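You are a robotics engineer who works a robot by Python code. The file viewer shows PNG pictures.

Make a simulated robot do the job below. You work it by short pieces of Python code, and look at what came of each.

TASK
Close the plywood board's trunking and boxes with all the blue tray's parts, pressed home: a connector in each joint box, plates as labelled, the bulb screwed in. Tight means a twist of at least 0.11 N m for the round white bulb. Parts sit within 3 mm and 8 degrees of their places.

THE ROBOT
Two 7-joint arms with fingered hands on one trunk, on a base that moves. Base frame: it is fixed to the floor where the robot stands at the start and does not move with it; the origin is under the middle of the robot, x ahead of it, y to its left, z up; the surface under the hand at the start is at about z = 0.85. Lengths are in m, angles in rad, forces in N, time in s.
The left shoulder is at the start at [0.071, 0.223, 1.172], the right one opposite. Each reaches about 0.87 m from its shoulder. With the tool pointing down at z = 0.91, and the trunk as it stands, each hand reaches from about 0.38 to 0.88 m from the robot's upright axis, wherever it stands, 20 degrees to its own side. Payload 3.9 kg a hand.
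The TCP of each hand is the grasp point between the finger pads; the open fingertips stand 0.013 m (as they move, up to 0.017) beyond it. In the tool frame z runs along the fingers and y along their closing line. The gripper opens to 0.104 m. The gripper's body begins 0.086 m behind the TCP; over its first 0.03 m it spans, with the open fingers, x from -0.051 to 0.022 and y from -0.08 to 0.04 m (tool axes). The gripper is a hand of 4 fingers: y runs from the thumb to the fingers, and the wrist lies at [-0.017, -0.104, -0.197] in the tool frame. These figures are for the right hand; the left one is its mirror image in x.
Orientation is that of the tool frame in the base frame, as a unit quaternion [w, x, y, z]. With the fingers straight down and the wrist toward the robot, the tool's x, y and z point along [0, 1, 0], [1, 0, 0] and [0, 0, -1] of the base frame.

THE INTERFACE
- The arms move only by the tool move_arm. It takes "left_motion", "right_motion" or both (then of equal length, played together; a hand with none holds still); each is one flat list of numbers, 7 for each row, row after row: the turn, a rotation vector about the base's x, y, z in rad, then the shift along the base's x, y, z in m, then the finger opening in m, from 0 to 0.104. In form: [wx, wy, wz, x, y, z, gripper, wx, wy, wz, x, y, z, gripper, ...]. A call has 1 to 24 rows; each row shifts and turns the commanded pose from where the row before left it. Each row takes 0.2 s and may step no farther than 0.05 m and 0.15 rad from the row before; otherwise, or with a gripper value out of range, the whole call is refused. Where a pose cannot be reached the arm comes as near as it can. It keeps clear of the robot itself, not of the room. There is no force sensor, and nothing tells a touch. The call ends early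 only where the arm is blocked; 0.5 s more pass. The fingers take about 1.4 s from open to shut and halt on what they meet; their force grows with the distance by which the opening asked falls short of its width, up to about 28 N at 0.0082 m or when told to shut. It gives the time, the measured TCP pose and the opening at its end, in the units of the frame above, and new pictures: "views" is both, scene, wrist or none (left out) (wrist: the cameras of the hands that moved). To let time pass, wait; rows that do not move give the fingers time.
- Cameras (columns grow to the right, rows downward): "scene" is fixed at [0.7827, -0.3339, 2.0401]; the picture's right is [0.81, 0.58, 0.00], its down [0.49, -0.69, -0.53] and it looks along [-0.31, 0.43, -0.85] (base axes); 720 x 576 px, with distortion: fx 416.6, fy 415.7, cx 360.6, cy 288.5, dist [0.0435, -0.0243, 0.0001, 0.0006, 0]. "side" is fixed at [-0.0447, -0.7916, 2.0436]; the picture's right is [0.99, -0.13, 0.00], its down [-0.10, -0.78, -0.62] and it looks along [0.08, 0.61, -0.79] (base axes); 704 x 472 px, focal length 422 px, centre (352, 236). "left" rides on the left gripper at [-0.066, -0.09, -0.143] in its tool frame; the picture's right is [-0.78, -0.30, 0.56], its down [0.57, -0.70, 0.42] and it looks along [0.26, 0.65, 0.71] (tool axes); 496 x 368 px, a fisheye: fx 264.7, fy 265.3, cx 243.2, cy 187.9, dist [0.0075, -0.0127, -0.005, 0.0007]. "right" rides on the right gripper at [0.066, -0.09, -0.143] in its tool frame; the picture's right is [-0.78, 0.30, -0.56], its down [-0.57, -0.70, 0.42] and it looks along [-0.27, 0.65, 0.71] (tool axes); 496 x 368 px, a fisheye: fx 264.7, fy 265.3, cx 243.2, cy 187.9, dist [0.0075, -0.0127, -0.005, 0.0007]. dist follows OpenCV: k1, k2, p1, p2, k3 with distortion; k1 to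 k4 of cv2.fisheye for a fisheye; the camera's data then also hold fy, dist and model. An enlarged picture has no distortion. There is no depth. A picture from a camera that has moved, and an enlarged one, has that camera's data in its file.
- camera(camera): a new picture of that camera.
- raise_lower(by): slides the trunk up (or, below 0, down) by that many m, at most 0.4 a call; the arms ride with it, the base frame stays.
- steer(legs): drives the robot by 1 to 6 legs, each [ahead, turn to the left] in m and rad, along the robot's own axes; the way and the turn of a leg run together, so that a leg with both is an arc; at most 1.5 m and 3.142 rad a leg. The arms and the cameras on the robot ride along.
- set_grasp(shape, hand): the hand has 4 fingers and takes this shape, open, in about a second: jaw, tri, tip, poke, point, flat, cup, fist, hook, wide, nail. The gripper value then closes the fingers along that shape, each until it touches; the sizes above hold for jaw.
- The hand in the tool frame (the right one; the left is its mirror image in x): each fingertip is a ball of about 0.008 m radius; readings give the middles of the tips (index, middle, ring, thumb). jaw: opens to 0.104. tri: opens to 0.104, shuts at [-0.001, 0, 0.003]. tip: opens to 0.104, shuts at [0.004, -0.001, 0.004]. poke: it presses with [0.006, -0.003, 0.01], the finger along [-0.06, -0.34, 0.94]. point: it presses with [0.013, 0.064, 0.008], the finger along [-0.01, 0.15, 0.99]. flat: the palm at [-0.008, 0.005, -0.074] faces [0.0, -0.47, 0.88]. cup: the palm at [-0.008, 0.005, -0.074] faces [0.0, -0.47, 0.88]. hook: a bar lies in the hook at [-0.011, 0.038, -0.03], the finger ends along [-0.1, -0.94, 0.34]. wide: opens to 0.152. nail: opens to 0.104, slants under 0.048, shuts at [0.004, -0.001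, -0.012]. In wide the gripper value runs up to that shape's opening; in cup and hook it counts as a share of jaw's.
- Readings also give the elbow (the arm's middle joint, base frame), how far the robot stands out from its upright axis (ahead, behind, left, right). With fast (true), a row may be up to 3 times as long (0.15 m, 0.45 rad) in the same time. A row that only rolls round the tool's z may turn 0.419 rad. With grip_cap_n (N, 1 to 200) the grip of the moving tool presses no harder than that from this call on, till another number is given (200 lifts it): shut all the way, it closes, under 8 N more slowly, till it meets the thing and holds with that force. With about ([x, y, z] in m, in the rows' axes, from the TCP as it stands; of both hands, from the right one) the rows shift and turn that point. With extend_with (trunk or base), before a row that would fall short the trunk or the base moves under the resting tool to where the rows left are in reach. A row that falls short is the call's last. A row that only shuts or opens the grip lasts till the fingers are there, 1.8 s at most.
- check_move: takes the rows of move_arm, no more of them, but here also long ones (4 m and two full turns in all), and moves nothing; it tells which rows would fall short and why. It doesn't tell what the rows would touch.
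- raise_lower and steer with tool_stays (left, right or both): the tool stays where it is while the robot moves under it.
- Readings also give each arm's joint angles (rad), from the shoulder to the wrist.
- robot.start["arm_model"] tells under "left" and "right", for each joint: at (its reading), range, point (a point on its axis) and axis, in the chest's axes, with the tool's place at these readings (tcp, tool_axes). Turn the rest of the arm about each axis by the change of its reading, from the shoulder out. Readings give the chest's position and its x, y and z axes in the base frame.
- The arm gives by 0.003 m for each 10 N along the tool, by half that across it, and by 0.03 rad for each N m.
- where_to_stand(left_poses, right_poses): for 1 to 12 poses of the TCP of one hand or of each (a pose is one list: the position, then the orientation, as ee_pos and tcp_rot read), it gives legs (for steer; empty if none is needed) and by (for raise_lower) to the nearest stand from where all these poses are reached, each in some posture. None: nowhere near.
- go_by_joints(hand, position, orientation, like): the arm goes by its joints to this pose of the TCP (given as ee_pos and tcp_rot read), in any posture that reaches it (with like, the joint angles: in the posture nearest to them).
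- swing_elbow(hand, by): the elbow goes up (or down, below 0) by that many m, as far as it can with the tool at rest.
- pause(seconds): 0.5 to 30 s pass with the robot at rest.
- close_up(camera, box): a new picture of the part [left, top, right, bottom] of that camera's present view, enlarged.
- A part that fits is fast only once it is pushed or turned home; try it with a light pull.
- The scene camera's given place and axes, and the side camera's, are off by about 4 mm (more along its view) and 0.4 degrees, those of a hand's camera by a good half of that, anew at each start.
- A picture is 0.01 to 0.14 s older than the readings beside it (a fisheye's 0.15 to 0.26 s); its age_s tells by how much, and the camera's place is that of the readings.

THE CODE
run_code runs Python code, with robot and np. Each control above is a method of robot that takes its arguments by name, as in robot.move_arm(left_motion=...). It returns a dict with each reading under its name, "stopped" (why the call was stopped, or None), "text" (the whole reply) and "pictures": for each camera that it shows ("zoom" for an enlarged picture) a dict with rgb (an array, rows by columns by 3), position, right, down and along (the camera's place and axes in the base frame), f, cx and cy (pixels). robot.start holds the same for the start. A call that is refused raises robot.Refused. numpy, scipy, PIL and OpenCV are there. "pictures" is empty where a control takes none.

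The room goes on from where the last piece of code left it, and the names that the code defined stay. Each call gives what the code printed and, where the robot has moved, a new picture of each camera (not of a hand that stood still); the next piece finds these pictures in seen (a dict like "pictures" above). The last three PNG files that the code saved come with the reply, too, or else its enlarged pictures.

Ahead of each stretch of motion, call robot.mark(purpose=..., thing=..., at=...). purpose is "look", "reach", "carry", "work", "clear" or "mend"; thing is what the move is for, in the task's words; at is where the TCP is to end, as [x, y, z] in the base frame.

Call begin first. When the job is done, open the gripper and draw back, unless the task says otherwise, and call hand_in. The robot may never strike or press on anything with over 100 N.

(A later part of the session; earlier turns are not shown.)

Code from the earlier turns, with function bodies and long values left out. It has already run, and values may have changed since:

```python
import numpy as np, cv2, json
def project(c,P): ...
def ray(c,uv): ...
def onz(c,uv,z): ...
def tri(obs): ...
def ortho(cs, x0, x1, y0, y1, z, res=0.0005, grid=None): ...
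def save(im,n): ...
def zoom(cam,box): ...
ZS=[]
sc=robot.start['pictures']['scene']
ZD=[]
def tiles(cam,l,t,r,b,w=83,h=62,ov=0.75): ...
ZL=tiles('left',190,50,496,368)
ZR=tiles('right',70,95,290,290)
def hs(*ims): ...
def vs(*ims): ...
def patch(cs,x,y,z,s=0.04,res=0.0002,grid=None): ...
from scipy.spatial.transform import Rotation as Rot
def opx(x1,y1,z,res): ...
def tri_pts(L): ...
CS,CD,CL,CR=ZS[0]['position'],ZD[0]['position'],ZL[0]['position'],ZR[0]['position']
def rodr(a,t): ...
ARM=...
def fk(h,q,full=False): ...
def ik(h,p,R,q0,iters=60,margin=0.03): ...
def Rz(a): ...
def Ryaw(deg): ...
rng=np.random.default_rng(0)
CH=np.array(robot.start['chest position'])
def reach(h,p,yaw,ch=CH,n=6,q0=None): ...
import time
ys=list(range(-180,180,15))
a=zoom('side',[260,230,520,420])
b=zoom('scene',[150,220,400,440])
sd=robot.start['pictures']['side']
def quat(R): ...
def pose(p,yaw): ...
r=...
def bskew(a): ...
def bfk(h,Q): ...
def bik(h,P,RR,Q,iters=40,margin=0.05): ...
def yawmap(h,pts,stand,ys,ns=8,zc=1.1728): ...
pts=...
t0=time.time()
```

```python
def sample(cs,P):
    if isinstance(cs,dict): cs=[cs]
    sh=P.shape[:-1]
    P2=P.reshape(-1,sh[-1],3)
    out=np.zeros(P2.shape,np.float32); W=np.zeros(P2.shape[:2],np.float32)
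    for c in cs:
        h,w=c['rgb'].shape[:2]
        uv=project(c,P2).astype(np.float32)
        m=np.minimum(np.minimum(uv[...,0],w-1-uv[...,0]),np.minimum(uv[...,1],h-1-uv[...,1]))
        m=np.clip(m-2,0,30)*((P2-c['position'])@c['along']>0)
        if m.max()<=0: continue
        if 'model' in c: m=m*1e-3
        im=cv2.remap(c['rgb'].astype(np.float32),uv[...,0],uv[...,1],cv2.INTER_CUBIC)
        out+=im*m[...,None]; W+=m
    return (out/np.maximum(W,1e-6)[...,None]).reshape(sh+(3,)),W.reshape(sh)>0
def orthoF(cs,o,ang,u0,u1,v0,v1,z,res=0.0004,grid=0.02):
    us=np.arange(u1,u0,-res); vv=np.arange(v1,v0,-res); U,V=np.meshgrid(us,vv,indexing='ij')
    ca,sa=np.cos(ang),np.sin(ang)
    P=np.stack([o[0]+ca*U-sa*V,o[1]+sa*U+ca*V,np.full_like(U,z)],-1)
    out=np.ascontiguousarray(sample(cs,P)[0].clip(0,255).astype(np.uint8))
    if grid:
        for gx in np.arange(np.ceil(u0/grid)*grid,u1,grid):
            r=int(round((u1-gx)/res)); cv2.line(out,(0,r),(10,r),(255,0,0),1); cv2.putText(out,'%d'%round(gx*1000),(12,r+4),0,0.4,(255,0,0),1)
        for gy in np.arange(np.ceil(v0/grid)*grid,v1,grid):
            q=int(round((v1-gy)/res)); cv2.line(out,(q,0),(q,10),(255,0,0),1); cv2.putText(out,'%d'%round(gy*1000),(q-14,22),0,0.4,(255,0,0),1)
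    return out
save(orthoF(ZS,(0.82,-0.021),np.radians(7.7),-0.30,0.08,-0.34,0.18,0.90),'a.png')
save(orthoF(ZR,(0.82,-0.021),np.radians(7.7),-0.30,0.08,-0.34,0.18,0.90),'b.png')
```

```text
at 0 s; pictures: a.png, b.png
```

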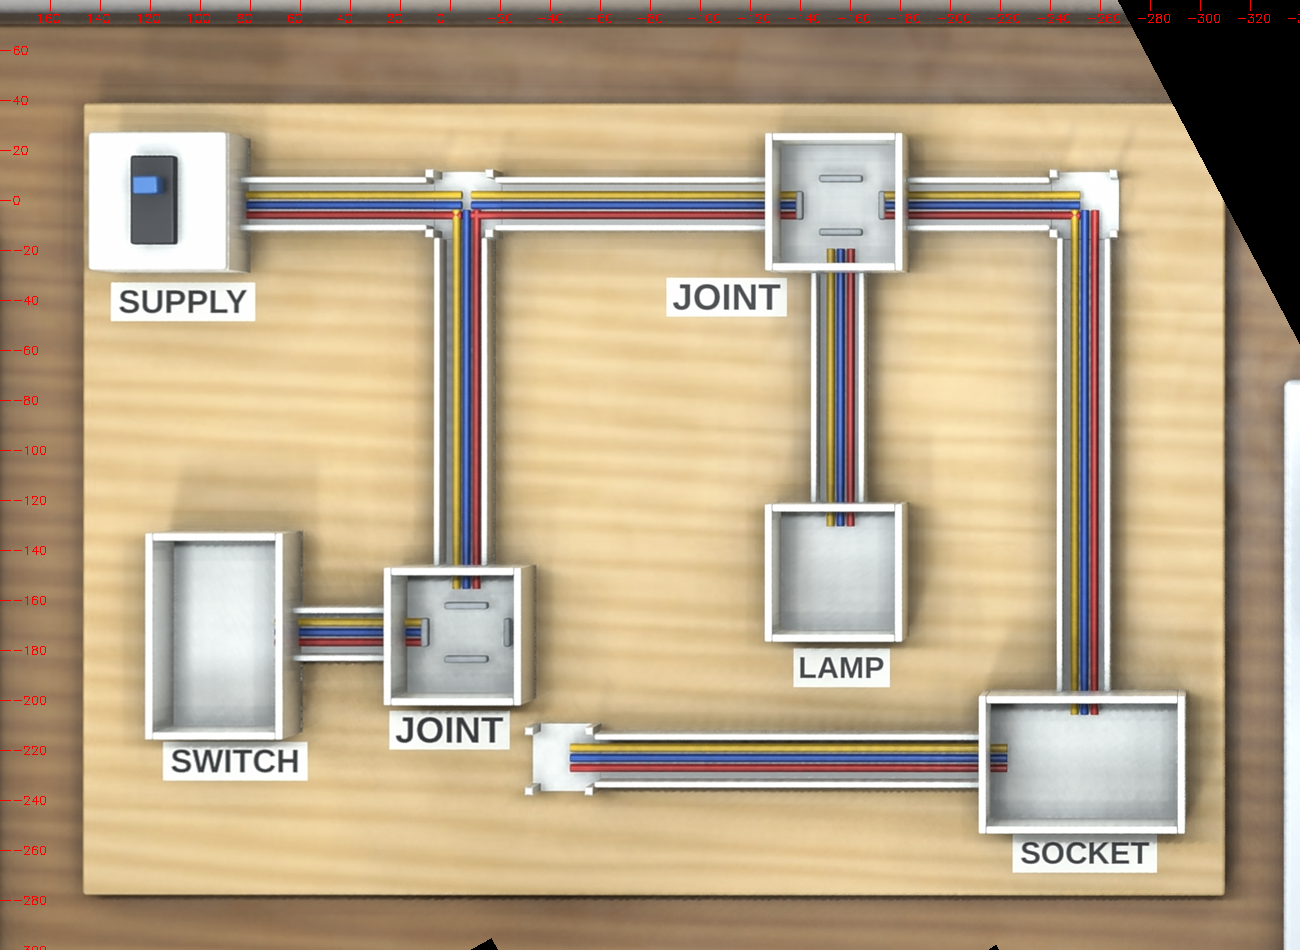

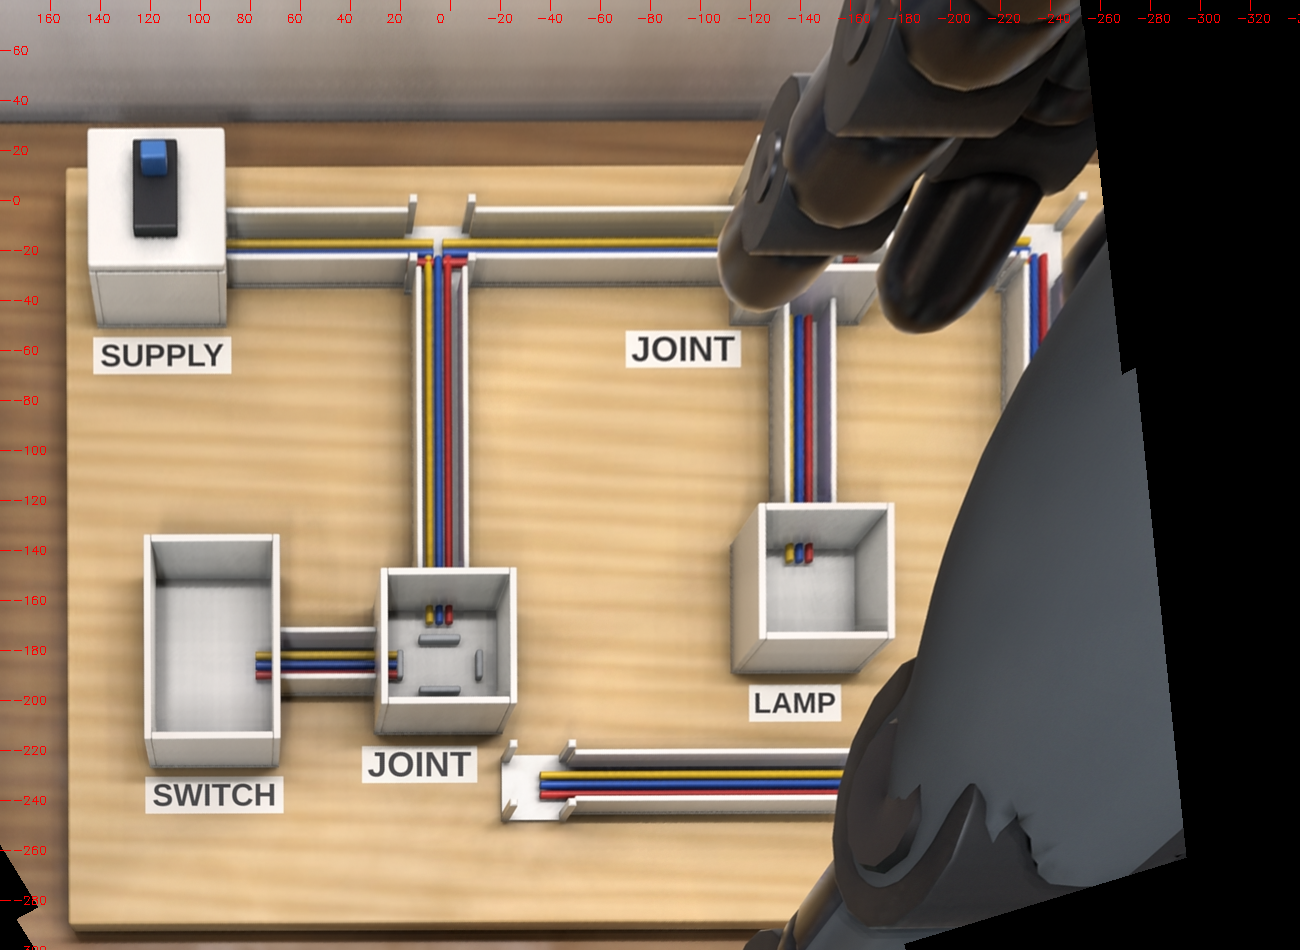

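```python
src=r'''
import numpy as np, cv2
from scipy.spatial.transform import Rotation as Rot
from scipy.optimize import least_squares
from scipy.ndimage import gaussian_filter1d
def rect_edges(cx,cy,a,b,z,sign=1,skip=()):
    # edges of axis aligned rect, half sizes a (u) b (v); third vector points to the bright side
    E=[]
    for k,(p,q,n) in enumerate([((a,-b),(a,b),(-1,0)),((-a,-b),(-a,b),(1,0)),((-a,b),(a,b),(0,-1)),((-a,-b),(a,-b),(0,1))]):
        if k in skip: continue
        E.append([[cx+p[0],cy+p[1],z],[cx+q[0],cy+q[1],z],[sign*n[0],sign*n[1],0]])
    return E
def board_items(p):
    S=p['S']/2; L=p['SL']/2
    boxes={'J1':(p['uJ'],0,S,S),'J2':(0,p['vJ'],S,S),'lamp':(p['uL'],p['vJ'],S,S),'switch':(p['uJ'],p['vSw'],L,S),'socket':(p['uS'],p['vE'],S,L)}
    P=p['P']/2
    # runs: axis(0=u,1=v), fixed coordinate, from, to
    runs={'F':(1,0,P,p['vSu']-S),'D':(1,0,p['vJ']+S,-P),'G':(1,0,p['vE']+P,p['vJ']-S),'A':(0,p['vE'],p['uS']+S,-P),
          'C':(0,0,p['uJ']+S,-P),'E':(0,p['vJ'],p['uL']+S,-S),'H':(1,p['uJ'],S,p['vSw']-S),'B':(1,p['uS'],p['vE']+L,p['vC']-P)}
    fits={'tee':(0,0),'elbow':(0,p['vE']),'cap':(p['uS'],p['vC'])}
    return boxes,runs,fits
def board_local(p):
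    boxes,runs,fits=board_items(p); E=[]; T=[]; O=[]
    t=p['t']; hb=p['hb']; hc=p['hc']; w=p['wc']/2; tc=p['tc']; S=p['S']/2
    for n,(u,v,a,b) in boxes.items():
        e=rect_edges(u,v,a,b,hb)+rect_edges(u,v,a-t,b-t,hb,-1); E+=e; T+=[n]*len(e)
        O+=[(n,[u-a,v-b,0],[u-a+t,v+b,hb]),(n,[u+a-t,v-b,0],[u+a,v+b,hb]),(n,[u-a,v-b,0],[u+a,v-b+t,hb]),(n,[u-a,v+b-t,0],[u+a,v+b,hb])]
    O.append(('supply',[-S,p['vSu']-S,0],[S,p['vSu']+S,p['hs']]))
    e=rect_edges(0,p['vSu'],p['Ss']/2,p['Ss']/2,p['hs']); E+=e; T+=['supply']*4
    for n,(ax,c,a,b) in runs.items():
        for s in (-1,1):
            m=c+s*(w-tc/2)
            if ax==1:
                e=rect_edges(m,(a+b)/2,tc/2,(b-a)/2,hc,1,(2,3)); O.append((n,[m-tc/2,a,0],[m+tc/2,b,hc]))
            else:
                e=rect_edges((a+b)/2,m,(b-a)/2,tc/2,hc,1,(0,1)); O.append((n,[a,m-tc/2,0],[b,m+tc/2,hc]))
            E+=e; T+=[n]*len(e)
    P=p['P']/2; q=p['q']/2
    for n,(u,v) in fits.items():
        for su in (-1,1):
            for sv in (-1,1):
                cu=u+su*(P-q); cv=v+sv*(P-q)
                e=rect_edges(cu,cv,q,q,p['hp']); E+=e; T+=[n]*4
                O.append((n,[cu-q,cv-q,0],[cu+q,cv+q,p['hp']]))
    e=rect_edges((p['b0']+p['b1'])/2,(p['b2']+p['b3'])/2,(p['b1']-p['b0'])/2,(p['b3']-p['b2'])/2,0); E+=e; T+=['board']*4
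    for k,n in enumerate(['SU','J1','J2','LA','SW','SO']):
        e=rect_edges(p['lu'+n],p['lv'+n],p['lh']/2,p['lw'+n]/2,0.0003); E+=e; T+=['label']*4
    return np.array(E,float),T,O
def poly_edges(pts,z):
    E=[]; n=len(pts)
    for i in range(n):
        a=np.array(pts[i]); b=np.array(pts[(i+1)%n]); d=(b-a)/np.linalg.norm(b-a)
        E.append([[a[0],a[1],z],[b[0],b[1],z],[-d[1],d[0],0]])
    return E
def part_outline(n,p):
    # counter clockwise outline of the top face in the part's frame, and its height
    def R(a,b): return [(a/2,-b/2),(a/2,b/2),(-a/2,b/2),(-a/2,-b/2)]
    if len(n)==1: return R(p['L'+n],p['wl']),p['hl']
    if n in('jl1','jl2'): return R(p['PS'],p['PS']),p['hpl']
    if n=='lampP': return R(p['PS'],p['PS']),p['hpl2']
    if n in('swP','soP'): return R(p['PL'],p['PS']),p['hpl2']
    f=p['F']/2; g=f+p['col']
    if n=='capP': return [(g,-f),(g,f),(-f,f),(-f,-f)],p['hf']
    if n=='teeP': return [(g,-f),(g,f),(f,f),(f,g),(-f,g),(-f,-g),(f,-g),(f,-f)],p['hf']
    if n=='elbowP': return [(g,-f),(g,f),(f,f),(f,g),(-f,g),(-f,-f)],p['hf']
    if n in('c1','c2'): return R(p['cL'],p['cW']),p['cH']
def part_local(n,p):
    o,h=part_outline(n,p)
    return np.array(poly_edges(o,0.0),float),[n]*len(o),[]
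def RzM(a): return np.array([[np.cos(a),-np.sin(a),0],[np.sin(a),np.cos(a),0],[0,0,1.]])
def xf(E,R,t):
    W=E@R.T; W[:,:2]+=t; return W
def cam_corr(c,d):
    # d: 6-vector (rotation, shift) in camera axes -> rotation applied to rays and the new centre
    B=np.stack([c['right'],c['down'],c['along']],1)
    return Rot.from_rotvec(B@d[:3]).as_matrix(), c['position']+B@d[3:]
def occluded(X,C,O,eps=0.0004):
    D=C-X; D=D/np.linalg.norm(D,axis=1,keepdims=True); D=np.where(np.abs(D)<1e-9,1e-9,D)
    hit=np.zeros(len(X),bool)
    for n,lo,hi in O:
        t1=(np.array(lo)-eps-X)/D; t2=(np.array(hi)+[eps,eps,0]-X)/D
        tn=np.minimum(t1,t2).max(1); tf=np.maximum(t1,t2).min(1)
        hit|=(tf>np.maximum(tn,0.0015))
    return hit
def edge_samples(E,step=0.004,end=0.0015):
    idx=[]; tt=[]
    for i,e in enumerate(E):
        L=np.linalg.norm(e[1]-e[0])
        if L<2*end+0.001: ts=[0.5]
        else:
            n=int(min(14,max(1,round((L-2*end)/step)))); ts=(end+(np.arange(n)+0.5)/n*(L-2*end))/L
        idx+=[i]*len(ts); tt+=list(ts)
    return np.array(idx),np.array(tt)
def search(sample,tiles,Rc,C,E,idx,tt,rad,minb=110,ming=12,chan=None,near=0.5):
    # returns nominal unit rays of found edge points
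    C0=tiles[0]['position']
    X=E[idx,0]+(E[idx,1]-E[idx,0])*tt[:,None]
    d=E[idx,1]-E[idx,0]; L=np.linalg.norm(d,axis=1); d=d/L[:,None]
    v=X-C; dist=np.linalg.norm(v,axis=1); v/=dist[:,None]
    n=np.cross(d,v); n/=np.linalg.norm(n,axis=1,keepdims=True)
    n*=np.sign((n*E[idx,2]).sum(1))[:,None]
    ds=0.0001; K=int(rad/ds)+10; s=np.arange(-K,K+1)*ds
    al=np.array([-1,0,1.])[None,:]*np.minimum(0.001,L/5)[:,None]
    P=X[:,None,None,:]+al[:,:,None,None]*d[:,None,None,:]+s[None,None,:,None]*n[:,None,None,:]
    Pn=(P-C)@Rc+C0
    I,ok=sample(tiles,Pn)
    ok=ok.all((1,2))
    G=(I.mean(-1) if chan is None else I@np.array(chan)).mean(1)
    Gl=255*(np.clip(G,0,255)/255)**1.5
    sig=max(2.0,0.6*np.median(dist)/tiles[0]['f']/ds)
    g=gaussian_filter1d(Gl,sig,axis=1,order=1)*sig*2.5
    g2=g[:,10:-10]*(1-near*(s[10:-10]/rad)**2)
    k=g2.argmax(1)+10; r=np.arange(len(k))
    for _ in range(4): k=np.clip(k+(g[r,k+1]>g[r,k])-1*(g[r,k-1]>g[r,k]),9,2*K-9)
    a,b,c=g[r,k-1],g[r,k],g[r,k+1]
    off=0.5*(a-c)/np.minimum(a-2*b+c,-1e-9)
    ok&=(b>ming)&(k>10)&(k<2*K-10)&(np.abs(off)<1)&(G[r,np.minimum(k+8,2*K)]>minb)
    so=s[k]+off*ds
    Xm=X+so[:,None]*n
    ry=(Xm-C)@Rc; ry/=np.linalg.norm(ry,axis=1,keepdims=True)
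    return ok,ry,so,dist
def edge_res(E,idx,ry,Rc,C):
    d=E[idx,1]-E[idx,0]; r=ry@Rc.T; n=np.cross(d,r); n/=np.linalg.norm(n,axis=1,keepdims=True)
    return ((E[idx,0]-C)*n).sum(1)
'''
open('fitlib.py','w').write(src); exec(src)
mm=0.001
PR=dict(bx=0.82,by=-0.0205,bz=0.872,ba=np.radians(7.7))
for k,v in dict(S=54.5,SL=82.5,P=27,uJ=-174.5,vJ=-152.3,uL=-149,vSw=95,uS=-224.8,vE=-252.5,vSu=117,vC=-43.5,t=2.8,hb=28,hc=14,wc=21.6,tc=2.4,hs=30,Ss=55,q=3,hp=15,
   b0=-283,b1=41,b2=-311,b3=156,lh=15,luSU=-40,lvSU=115,lwSU=58.5,luJ1=-214,lvJ1=6,lwJ1=49,luJ2=-38,lvJ2=-108,lwJ2=49,luLA=-189,lvLA=-155,lwLA=39,luSW=-227,lvSW=93,lwSW=58.5,luSO=-265,lvSO=-254,lwSO=58.5).items(): PR[k]=v*mm
def draw_edges(im,E,o,ang,u1,v1,z,res,C,col=(255,0,0),sc=1):
    ca,sa=np.cos(ang),np.sin(ang)
    for e in E:
        q=[]
        for P in e[:2]:
            X=C+(P-C)*(z-C[2])/(P[2]-C[2]); dx,dy=X[0]-o[0],X[1]-o[1]
            q.append((int(round(16*(v1-(-sa*dx+ca*dy))/res)),int(round(16*(u1-(ca*dx+sa*dy))/res))))
        cv2.line(im,q[0],q[1],col,1,cv2.LINE_AA,4)
    return im
def board_world(p):
    E,T,O=board_local(p); return xf(E,RzM(p['ba']),np.array([p['bx'],p['by'],p['bz']])),T,O
E,T,O=board_world(PR)
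for n,Z in (('a',ZS),('b',ZR)):
    im=orthoF(Z,(0.82,-0.021),np.radians(7.7),-0.30,0.08,-0.34,0.18,0.90)
    save(draw_edges(im,E,(0.82,-0.021),np.radians(7.7),0.08,0.18,0.90,0.0004,Z[0]['position']),n+'.png')
```

```text
at 0 s; pictures: a.png, b.png
```

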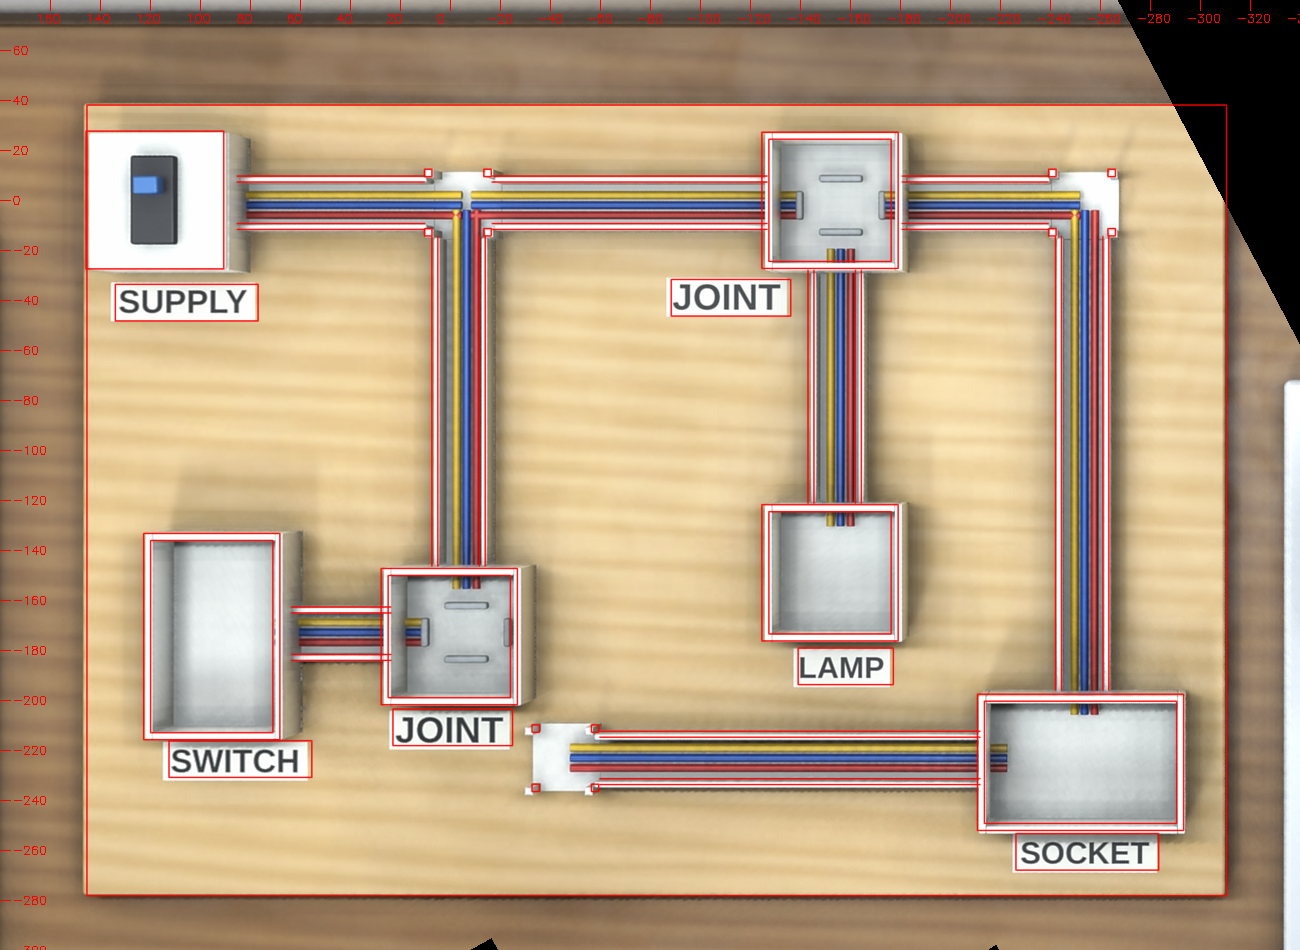

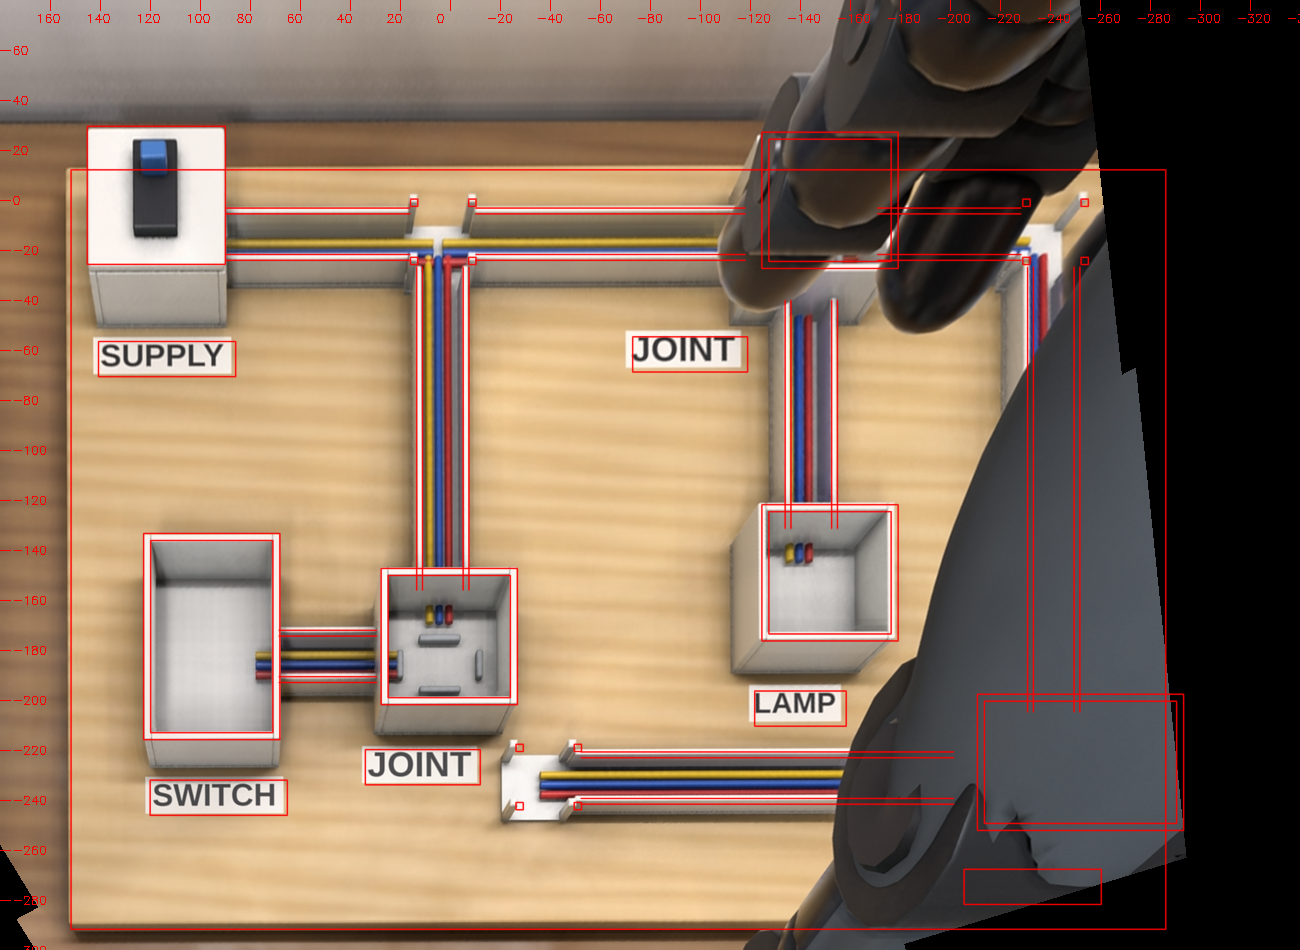

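```python
f=opx(0.82,0.62,0.86,0.0005)
def lift(C,P,z): return C+(P-C)*(z-C[2])/(P[2]-C[2])
PR.update(tz=0.853,wl=0.027,hl=0.012,PS=0.0585,PL=0.0865,hpl=0.015,hpl2=0.015,F=0.0335,col=0.008,hf=0.0215,cL=0.028,cW=0.017,cH=0.018)
cor=dict(A=[(192,890),(563,870),(563,925),(193,945)],B=[(210,511),(265,504),(305,815),(251,822)],C=[(716,654),(770,647),(803,911),(750,918)],D=[(832,530),(886,515),(948,727),(895,743)],
 E=[(647,191),(835,203),(831,257),(644,246)],F=[(485,613),(634,575),(647,629),(499,666)],G=[(633,810),(686,794),(719,905),(666,921)],H=[(280,323),(334,319),(340,398),(286,403)],
 jl1=[(416,425),(528,451),(500,564),(388,537)],jl2=[(134,225),(244,266),(201,373),(91,331)],lampP=[(456,716),(572,698),(589,813),(474,831)],swP=[(415,170),(588,178),(583,294),(409,286)],soP=[(693,333),(780,406),(667,535),(583,462)])
for n,c in cor.items():
    h=0.012 if len(n)==1 else 0.015
    P=np.array([lift(CS,f(*q),PR['tz']+h) for q in c]); m=P.mean(0)
    a=(P[1]-P[0]+P[2]-P[3])/2; b=(P[3]-P[0]+P[2]-P[1])/2
    if np.linalg.norm(b)>np.linalg.norm(a): a,b=b,a
    ang=np.arctan2(a[1],a[0])%np.pi
    PR[n+'.x'],PR[n+'.y'],PR[n+'.a']=m[0],m[1],ang
    if len(n)==1: PR['L'+n]=np.linalg.norm(a)
    print(n,m.round(4),round(np.degrees(ang),1),round(np.linalg.norm(a)*1e3,1),round(np.linalg.norm(b)*1e3,1))
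def setp(n,P,deg,h):
    m=lift(CS,P,PR['tz']+h); PR[n+'.x'],PR[n+'.y'],PR[n+'.a']=m[0],m[1],np.radians(deg)
setp('capP',f(413.5,635),96.5,0.0215); setp('teeP',f(377,792.5),89,0.0215); setp('elbowP',f(878,829),-58,0.0215)
g=opx(0.52,0.57,0.865,0.00015)
setp('c1',g(304,245),22,0.018); setp('c2',g(310,652),103,0.018)
PARTS=list('ABCDEFGH')+['jl1','jl2','lampP','swP','soP','capP','teeP','elbowP','c1','c2']
def part_world(n,p):
    o,h=part_outline(n,p); E=np.array(poly_edges(o,0.0),float)
    return xf(E,RzM(p[n+'.a']),np.array([p[n+'.x'],p[n+'.y'],p['tz']+h]))
for cam in ('scene','side','left','right'):
    for i in range(6): PR['%s.%d'%(cam,i)]=0.0
def getd(p,V):
    d=np.array([p['%s.%d'%(V['cam'],i)] for i in range(6)])
    if V['name']+'.0' in p: d=d+np.array([p['%s.%d'%(V['name'],i)] for i in range(6)])
    return d
VIEWS={}
def addview(name,cam,tiles,parts,board=True):
    VIEWS[name]=dict(name=name,cam=cam,tiles=tiles,parts=list(parts),board=board,hide=[])
    if cam in('left','right'):
        for i in range(6): PR['%s.%d'%(name,i)]=0.0
    return VIEWS[name]
addview('S0','scene',ZS,PARTS); addview('D0','side',ZD,[n for n in PARTS if n not in('E','H','swP','jl2')]); addview('L0','left',ZL,[n for n in PARTS if n not in('c1','c2','H','jl2')]); addview('R0','right',ZR,[])
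def rect_view(V,o,ang,u0,u1,v0,v1,z,res,edges=None,grid=0.02,p=None):
    p=PR if p is None else p
    Rc,C=cam_corr(V['tiles'][0],getd(p,V))
    T=[dict(c,position=C,right=Rc@c['right'],down=Rc@c['down'],along=Rc@c['along']) for c in V['tiles']]
    im=orthoF(T,o,ang,u0,u1,v0,v1,z,res,grid)
    if edges is not None: draw_edges(im,edges,o,ang,u1,v1,z,res,C)
    return im
# coarse alignment of the side camera from hand-picked points
fb=opx(0.94,0.18,0.875,0.0005)
prs=[(CR,fb(678,450),fb(656,411),fb(699,409)),(CR,fb(803,546),fb(782,506),fb(827,506)),(CR,fb(167,840),fb(158,842),fb(167,840)),(CR,fb(89,225),fb(55,174),fb(93,171)),
     (CL,f(563,870),f(531,854),f(567,865)),(CL,f(716,654),f(690,635),f(725,645)),(CL,f(389,537),f(355,509),f(397,519)),(CL,f(360,607),f(320,573),f(372,581))]
XX=[tri_pts([(CS,s),(Cw,w)])[0] for Cw,s,d,w in prs]
def rs(d):
    Rc,C=cam_corr(ZD[0],d); o=[]
    for X,(Cw,s,dd,w) in zip(XX,prs):
        r=Rc@(dd-CD); r/=np.linalg.norm(r); o+=list(np.cross(X-C,r)/0.001)
    return np.r_[o,d[:3]/0.007,d[3:]/np.array([.004,.004,.012])]
d=least_squares(rs,np.zeros(6)).x; print(d.round(4),rs(d).round(1))
for i in range(6): PR['side.%d'%i]=d[i]
Ep=np.concatenate([part_world(n,PR) for n in PARTS])
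for n,k in zip('abc',('S0','D0','L0')): save(rect_view(VIEWS[k],(0,0),0,0.3,0.8,0.12,0.6,0.865,0.0005,Ep,0.05),n+'.png')
```

```text
A [0.368  0.4279 0.865 ] 93.1 184.7 27.4
B [0.4897 0.4876 0.865 ] 7.4 156.1 27.4
C [0.4302 0.2377 0.865 ] 7.2 132.5 26.9
D [0.5068 0.1727 0.865 ] 16.4 110.3 27.7
E [0.7082 0.2479 0.865 ] 86.5 93.5 27.2
F [0.5108 0.334  0.865 ] 104.2 76.3 27.5
G [0.3929 0.2794 0.865 ] 16.6 57.7 27.6
H [0.6402 0.4616 0.865 ] 4.3 39.7 27.0
jl1 [0.5743 0.3861 0.868 ] 166.0 57.6 57.2
jl2 [0.6714 0.5304 0.868 ] 69.3 58.4 57.0
lampP [0.4401 0.3539 0.868 ] 98.9 58.1 57.8
swP [0.7045 0.3658 0.868 ] 87.4 86.3 57.7
soP [0.6042 0.2755 0.868 ] 139.2 84.7 55.8
[-0.0075  0.0011 -0.0087  0.0018 -0.002   0.0139] [-0.1 -0.1 -0.1 -0.5 -0.7 -0.6 -1.8  3.   1.4  0.9  0.3  0.9  0.7 -0.9
 -0.6  0.3 -0.9 -0.6  0.1 -0.4 -0.4  0.3 -0.1  0.  -1.1  0.2 -1.2  0.5
 -0.5  1.2]
at 0 s; pictures: a.png, b.png, c.png
```

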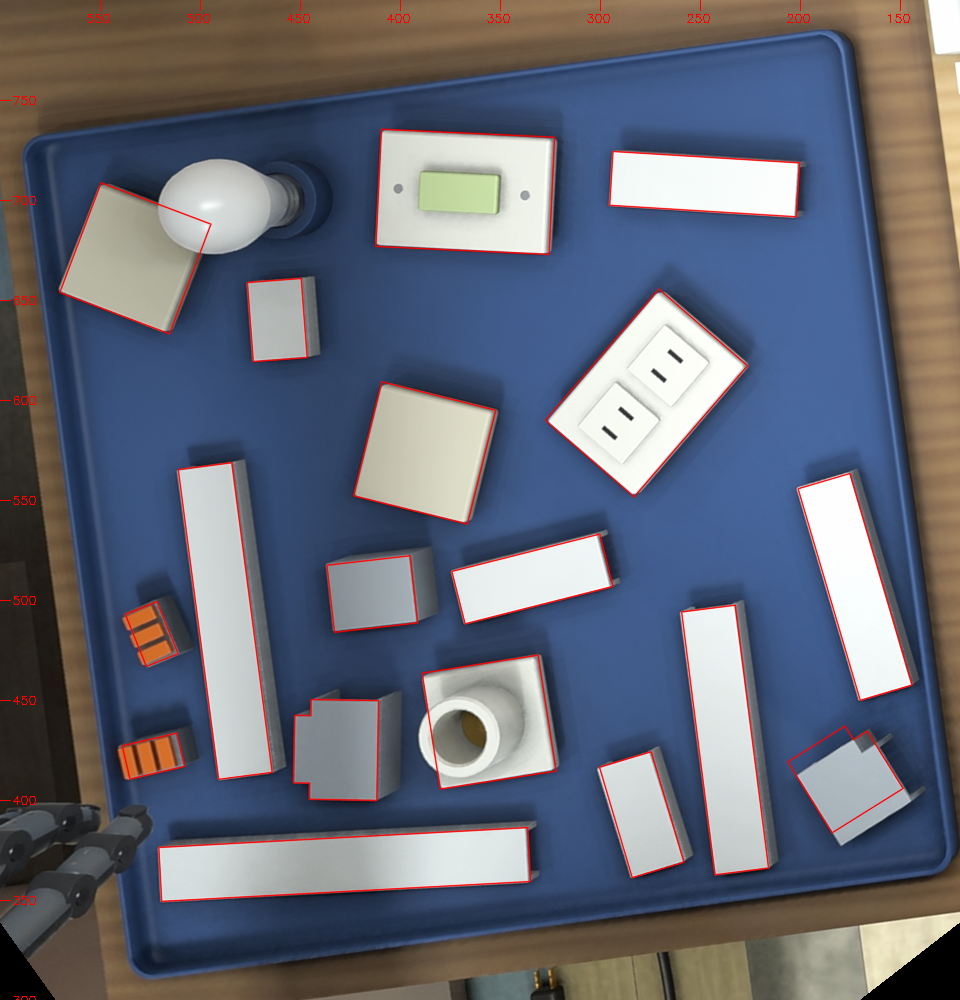

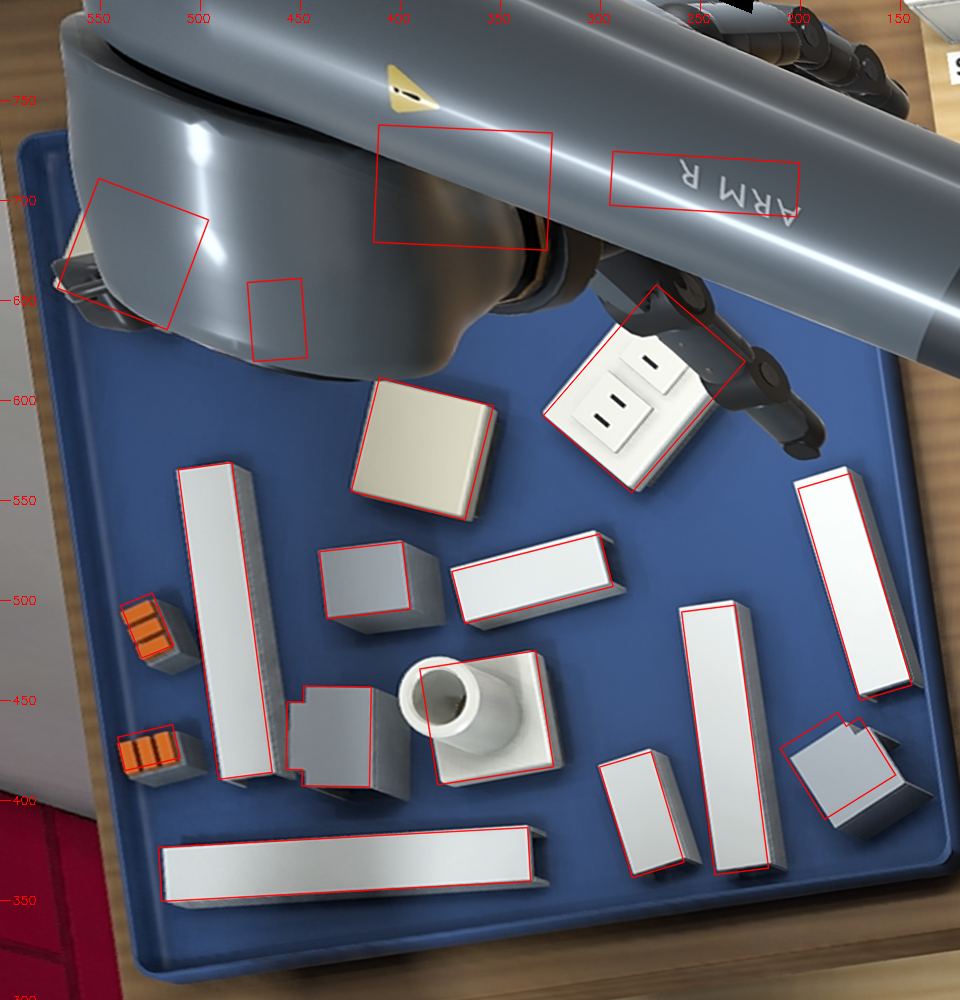

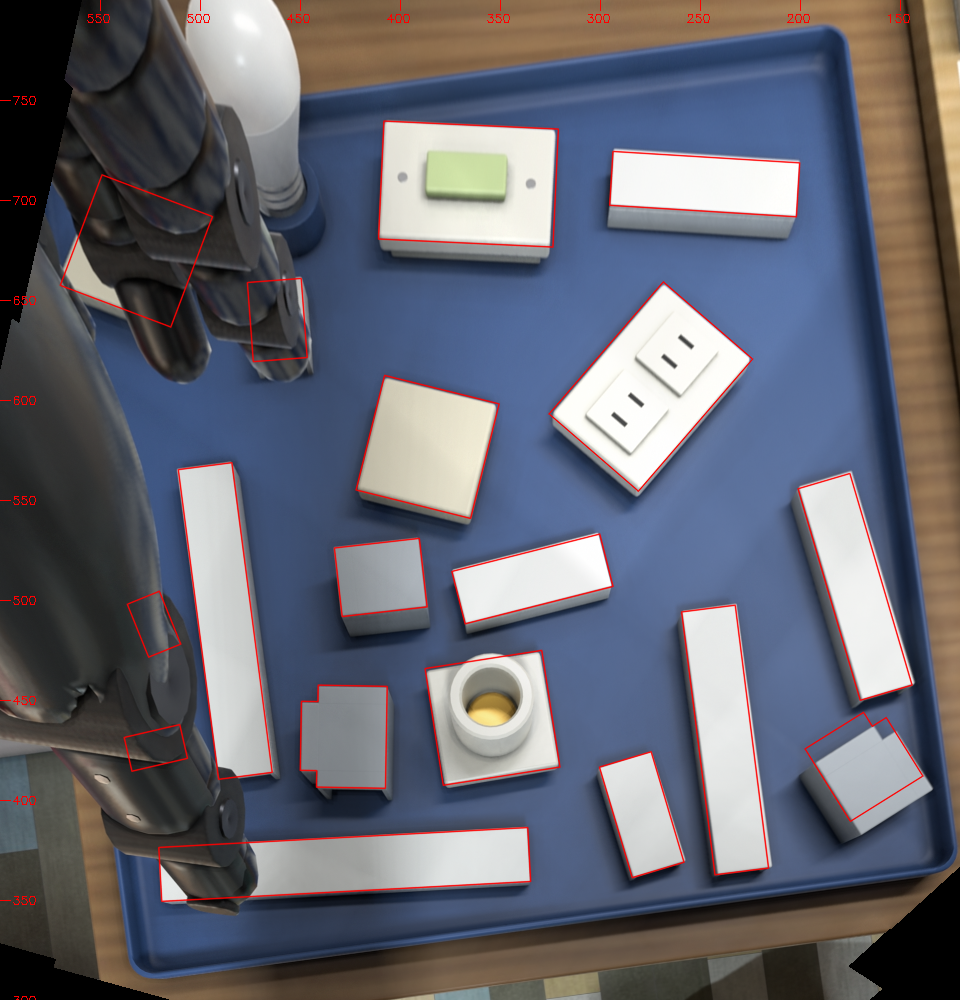

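```python
PR['elbowP.x']-=0.0048; PR['elbowP.y']-=0.0028
PR['vC']=-0.041; PR['hp']=0.017
for k in list(PR):
    if k.startswith('lv'): PR[k]+=0.0025
src2=r'''
def measure(V,rad,p=None):
    p=PR if p is None else p
    Rc,C=cam_corr(V['tiles'][0],getd(p,V)); obs=[]
    if V['board']:
        El,T,O=board_local(p); Rb=RzM(p['ba']); tb=np.array([p['bx'],p['by'],p['bz']]); E=xf(El,Rb,tb)
        idx,tt=edge_samples(El); X=El[idx,0]+(El[idx,1]-El[idx,0])*tt[:,None]
        vis=~occluded(X,Rb.T@(C-tb),O); tag=np.array(T)[idx]
        vis&=~np.isin(tag,V['hide']+['board'])
        idx,tt=idx[vis],tt[vis]
        ok,ry,so,dist=search(sample,V['tiles'],Rc,C,E,idx,tt,rad,minb=V.get('minb',150),chan=[0.15,0.25,0.6])
        obs.append(('board',idx[ok],ry[ok],dist[ok]))
    for n in V['parts']:
        if n in('c1','c2'): continue
        E=part_world(n,p); idx,tt=edge_samples(E,0.005,0.002)
        ok,ry,so,dist=search(sample,V['tiles'],Rc,C,E,idx,tt,rad,minb=90,ming=10,chan=[0.5,0.4,0.1])
        obs.append((n,idx[ok],ry[ok],dist[ok]))
    V['obs']=[o for o in obs if len(o[1])]
def residuals(p,views,detail=False):
    cache={}; out=[]; det={}
    for V in views:
        Rc,C=cam_corr(V['tiles'][0],getd(p,V))
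        for n,idx,ry,dist in V['obs']:
            if n not in cache: cache[n]=board_world(p)[0] if n=='board' else part_world(n,p)
            r=edge_res(cache[n],idx,ry,Rc,C)
            sg=np.sqrt(0.00015**2+(0.4*dist/V['tiles'][0]['f'])**2)*(2.0 if n in('jl1','jl2','lampP','swP','soP') else 1)
            out.append(r/sg); det[(V['name'],n)]=r
    return det if detail else np.concatenate(out)
def prior_sig(k):
    a,_,b=k.partition('.')
    if b in list('012345'):
        i=int(b)
        if a in('scene','side'): return [0.007,0.007,0.007,0.004,0.004,0.012][i]
        if a in('left','right'): return [0.004,0.004,0.004,0.0022,0.0022,0.004][i]
        return [0.001,0.001,0.001,0.0003,0.0003,0.0003][i]
    return None
def bundle(views,keys,iters=6,verbose=True):
    keys=list(keys); x0=np.array([PR[k] for k in keys]); sig=np.array([prior_sig(k) or (0.3 if k.endswith('.a') or k=='ba' else 0.01) for k in keys])
    mu=np.array([0.0 if prior_sig(k) else PR[k] for k in keys]); x=x0.copy()
    def F(x):
        p=dict(PR); p.update(zip(keys,x)); return residuals(p,views)
    for it in range(iters):
        r=F(x)
        if it%3==0:
            J=np.empty((len(r),len(x)))
            for j in range(len(x)):
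                y=x.copy(); y[j]+=1e-6; J[:,j]=(F(y)-r)/1e-6
        w=0.25/(1+(r/1.5)**2)
        H=J.T@(J*w[:,None])+np.diag(1/sig**2); g=J.T@(w*r)+(x-mu)/sig**2
        x=x-np.linalg.solve(H,g)
    PR.update(zip(keys,[float(v) for v in x])); sd=np.sqrt(np.diag(np.linalg.inv(H)))
    if verbose:
        det=residuals(PR,views,True)
        print({V['name']:(sum(len(o[1]) for o in V['obs']),round(1e3*float(np.median(np.abs(np.concatenate([r for k,r in det.items() if k[0]==V['name']])))),3)) for V in views if V['obs']})
    return dict(zip(keys,sd))
def show(keys,sd=None):
    print('; '.join('%s %.2f%s'%(k,np.degrees(PR[k]) if (k.endswith('.a') or k=='ba') else PR[k]*1e3,'' if sd is None or k not in sd else '(%.2f)'%(np.degrees(sd[k]) if (k.endswith('.a') or k=='ba') else sd[k]*1e3)) for k in keys))
'''
exec(src2)
BK=['bx','by','bz','ba','S','SL','P','uJ','vJ','uL','vSw','uS','vE','vSu','vC','t','hb','hc','wc','tc','hs','Ss','q','hp']
LK=[k for k in PR if k[:2] in('lu','lv','lw') or k=='lh']
DK=['wl','hl','PS','PL','hpl','hpl2','F','col','hf']+['L'+n for n in 'ABCDEFGH']
PK=lambda ns:[n+s for n in ns if n not in('c1','c2') for s in('.x','.y','.a')]
CK=lambda ns:['%s.%d'%(n,i) for n in ns for i in range(6)]
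VV=[VIEWS[k] for k in('S0','D0','L0','R0')]
t0=time.time()
for rad in (0.0025,0.0015,0.001):
    for V in VV: measure(V,rad)
    sd=bundle(VV,BK+LK+DK+PK(PARTS)+CK(['scene','side','left','right','L0','R0']))
print(time.time()-t0)
show(BK,sd); show(DK,sd); show(PK(PARTS)); show(CK(['scene','side','left','right']),sd)
Ep=np.concatenate([part_world(n,PR) for n in PARTS]); E=board_world(PR)[0]
save(rect_view(VIEWS['S0'],(PR['bx'],PR['by']),PR['ba'],-0.30,0.08,-0.34,0.18,0.90,0.0004,E),'a.png')
save(rect_view(VIEWS['D0'],(PR['bx'],PR['by']),PR['ba'],-0.30,0.08,-0.34,0.18,0.90,0.0004,E),'b.png')
save(rect_view(VIEWS['L0'],(0,0),0,0.3,0.8,0.12,0.6,0.865,0.0004,Ep,0.05),'c.png')
```

```text
{'S0': (1771, 0.054), 'D0': (1285, 0.072), 'L0': (561, 0.102), 'R0': (841, 0.046)}
{'S0': (1788, 0.042), 'D0': (1348, 0.041), 'L0': (539, 0.054), 'R0': (846, 0.04)}
{'S0': (1792, 0.04), 'D0': (1346, 0.04), 'L0': (927, 0.054), 'R0': (848, 0.044)}
15.183813095092773
bx 822.78(2.15); by -20.03(1.62); bz 867.38(2.14); ba 7.76(0.11); S 55.44(0.21); SL 83.24(0.32); P 27.43(0.18); uJ -175.79(0.66); vJ -153.99(0.58); uL -149.99(0.56); vSw 96.49(0.36); uS -227.41(0.85); vE -254.39(0.95); vSu 118.24(0.45); vC -40.87(0.20); t 2.84(0.03); hb 25.67(0.12); hc 13.71(0.09); wc 21.62(0.09); tc 2.16(0.03); hs 29.05(0.17); Ss 55.31(0.23); q 3.00(0.10); hp 16.03(0.14)
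wl 27.36(0.11); hl 14.70(2.14); PS 57.25(0.24); PL 84.93(0.39); hpl 17.70(2.15); hpl2 17.42(2.14); F 33.46(0.16); col 8.06(0.11); hf 23.40(2.13); LA 184.47(0.72); LB 156.82(0.63); LC 132.78(0.53); LD 111.00(0.46); LE 93.17(0.41); LF 75.31(0.34); LG 57.36(0.28); LH 39.66(0.38)
A.x 369.20; A.y 428.34; A.a 93.17; B.x 490.85; B.y 488.00; B.a 7.82; C.x 432.03; C.y 237.14; C.a 7.77; D.x 508.95; D.y 172.47; D.a 16.58; E.x 710.34; E.y 248.46; E.a 86.47; F.x 512.45; F.y 334.76; F.a 104.37; G.x 394.30; G.y 279.42; G.a 17.48; H.x 642.10; H.y 462.25; H.a 4.49; jl1.x 575.57; jl1.y 386.86; jl1.a 166.30; jl2.x 672.93; jl2.y 532.75; jl2.a 68.68; lampP.x 441.42; lampP.y 354.48; lampP.a 99.67; swP.x 706.51; swP.y 367.20; swP.a 87.14; soP.x 605.80; soP.y 275.53; soP.a 139.46; capP.x 507.86; capP.y 405.12; capP.a 96.46; teeP.x 429.11; teeP.y 422.44; teeP.a 89.07; elbowP.x 405.18; elbowP.y 169.64; elbowP.a -57.51
scene.0 0.64(0.61); scene.1 1.70(1.24); scene.2 -2.75(1.72); scene.3 -1.58(1.88); scene.4 0.81(1.69); scene.5 -5.68(4.26); side.0 -2.31(0.42); side.1 -0.97(1.26); side.2 -1.17(1.57); side.3 3.28(2.44); side.4 2.66(1.91); side.5 8.90(5.14); left.0 0.08(1.46); left.1 -1.22(1.34); left.2 -0.77(1.66); left.3 -1.66(1.39); left.4 -1.54(1.46); left.5 -1.03(1.87); right.0 -0.71(1.52); right.1 1.30(1.38); right.2 2.11(1.66); right.3 -1.86(1.62); right.4 1.60(1.28); right.5 -3.09(1.73)
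at 0 s; pictures: a.png, b.png, c.png
```

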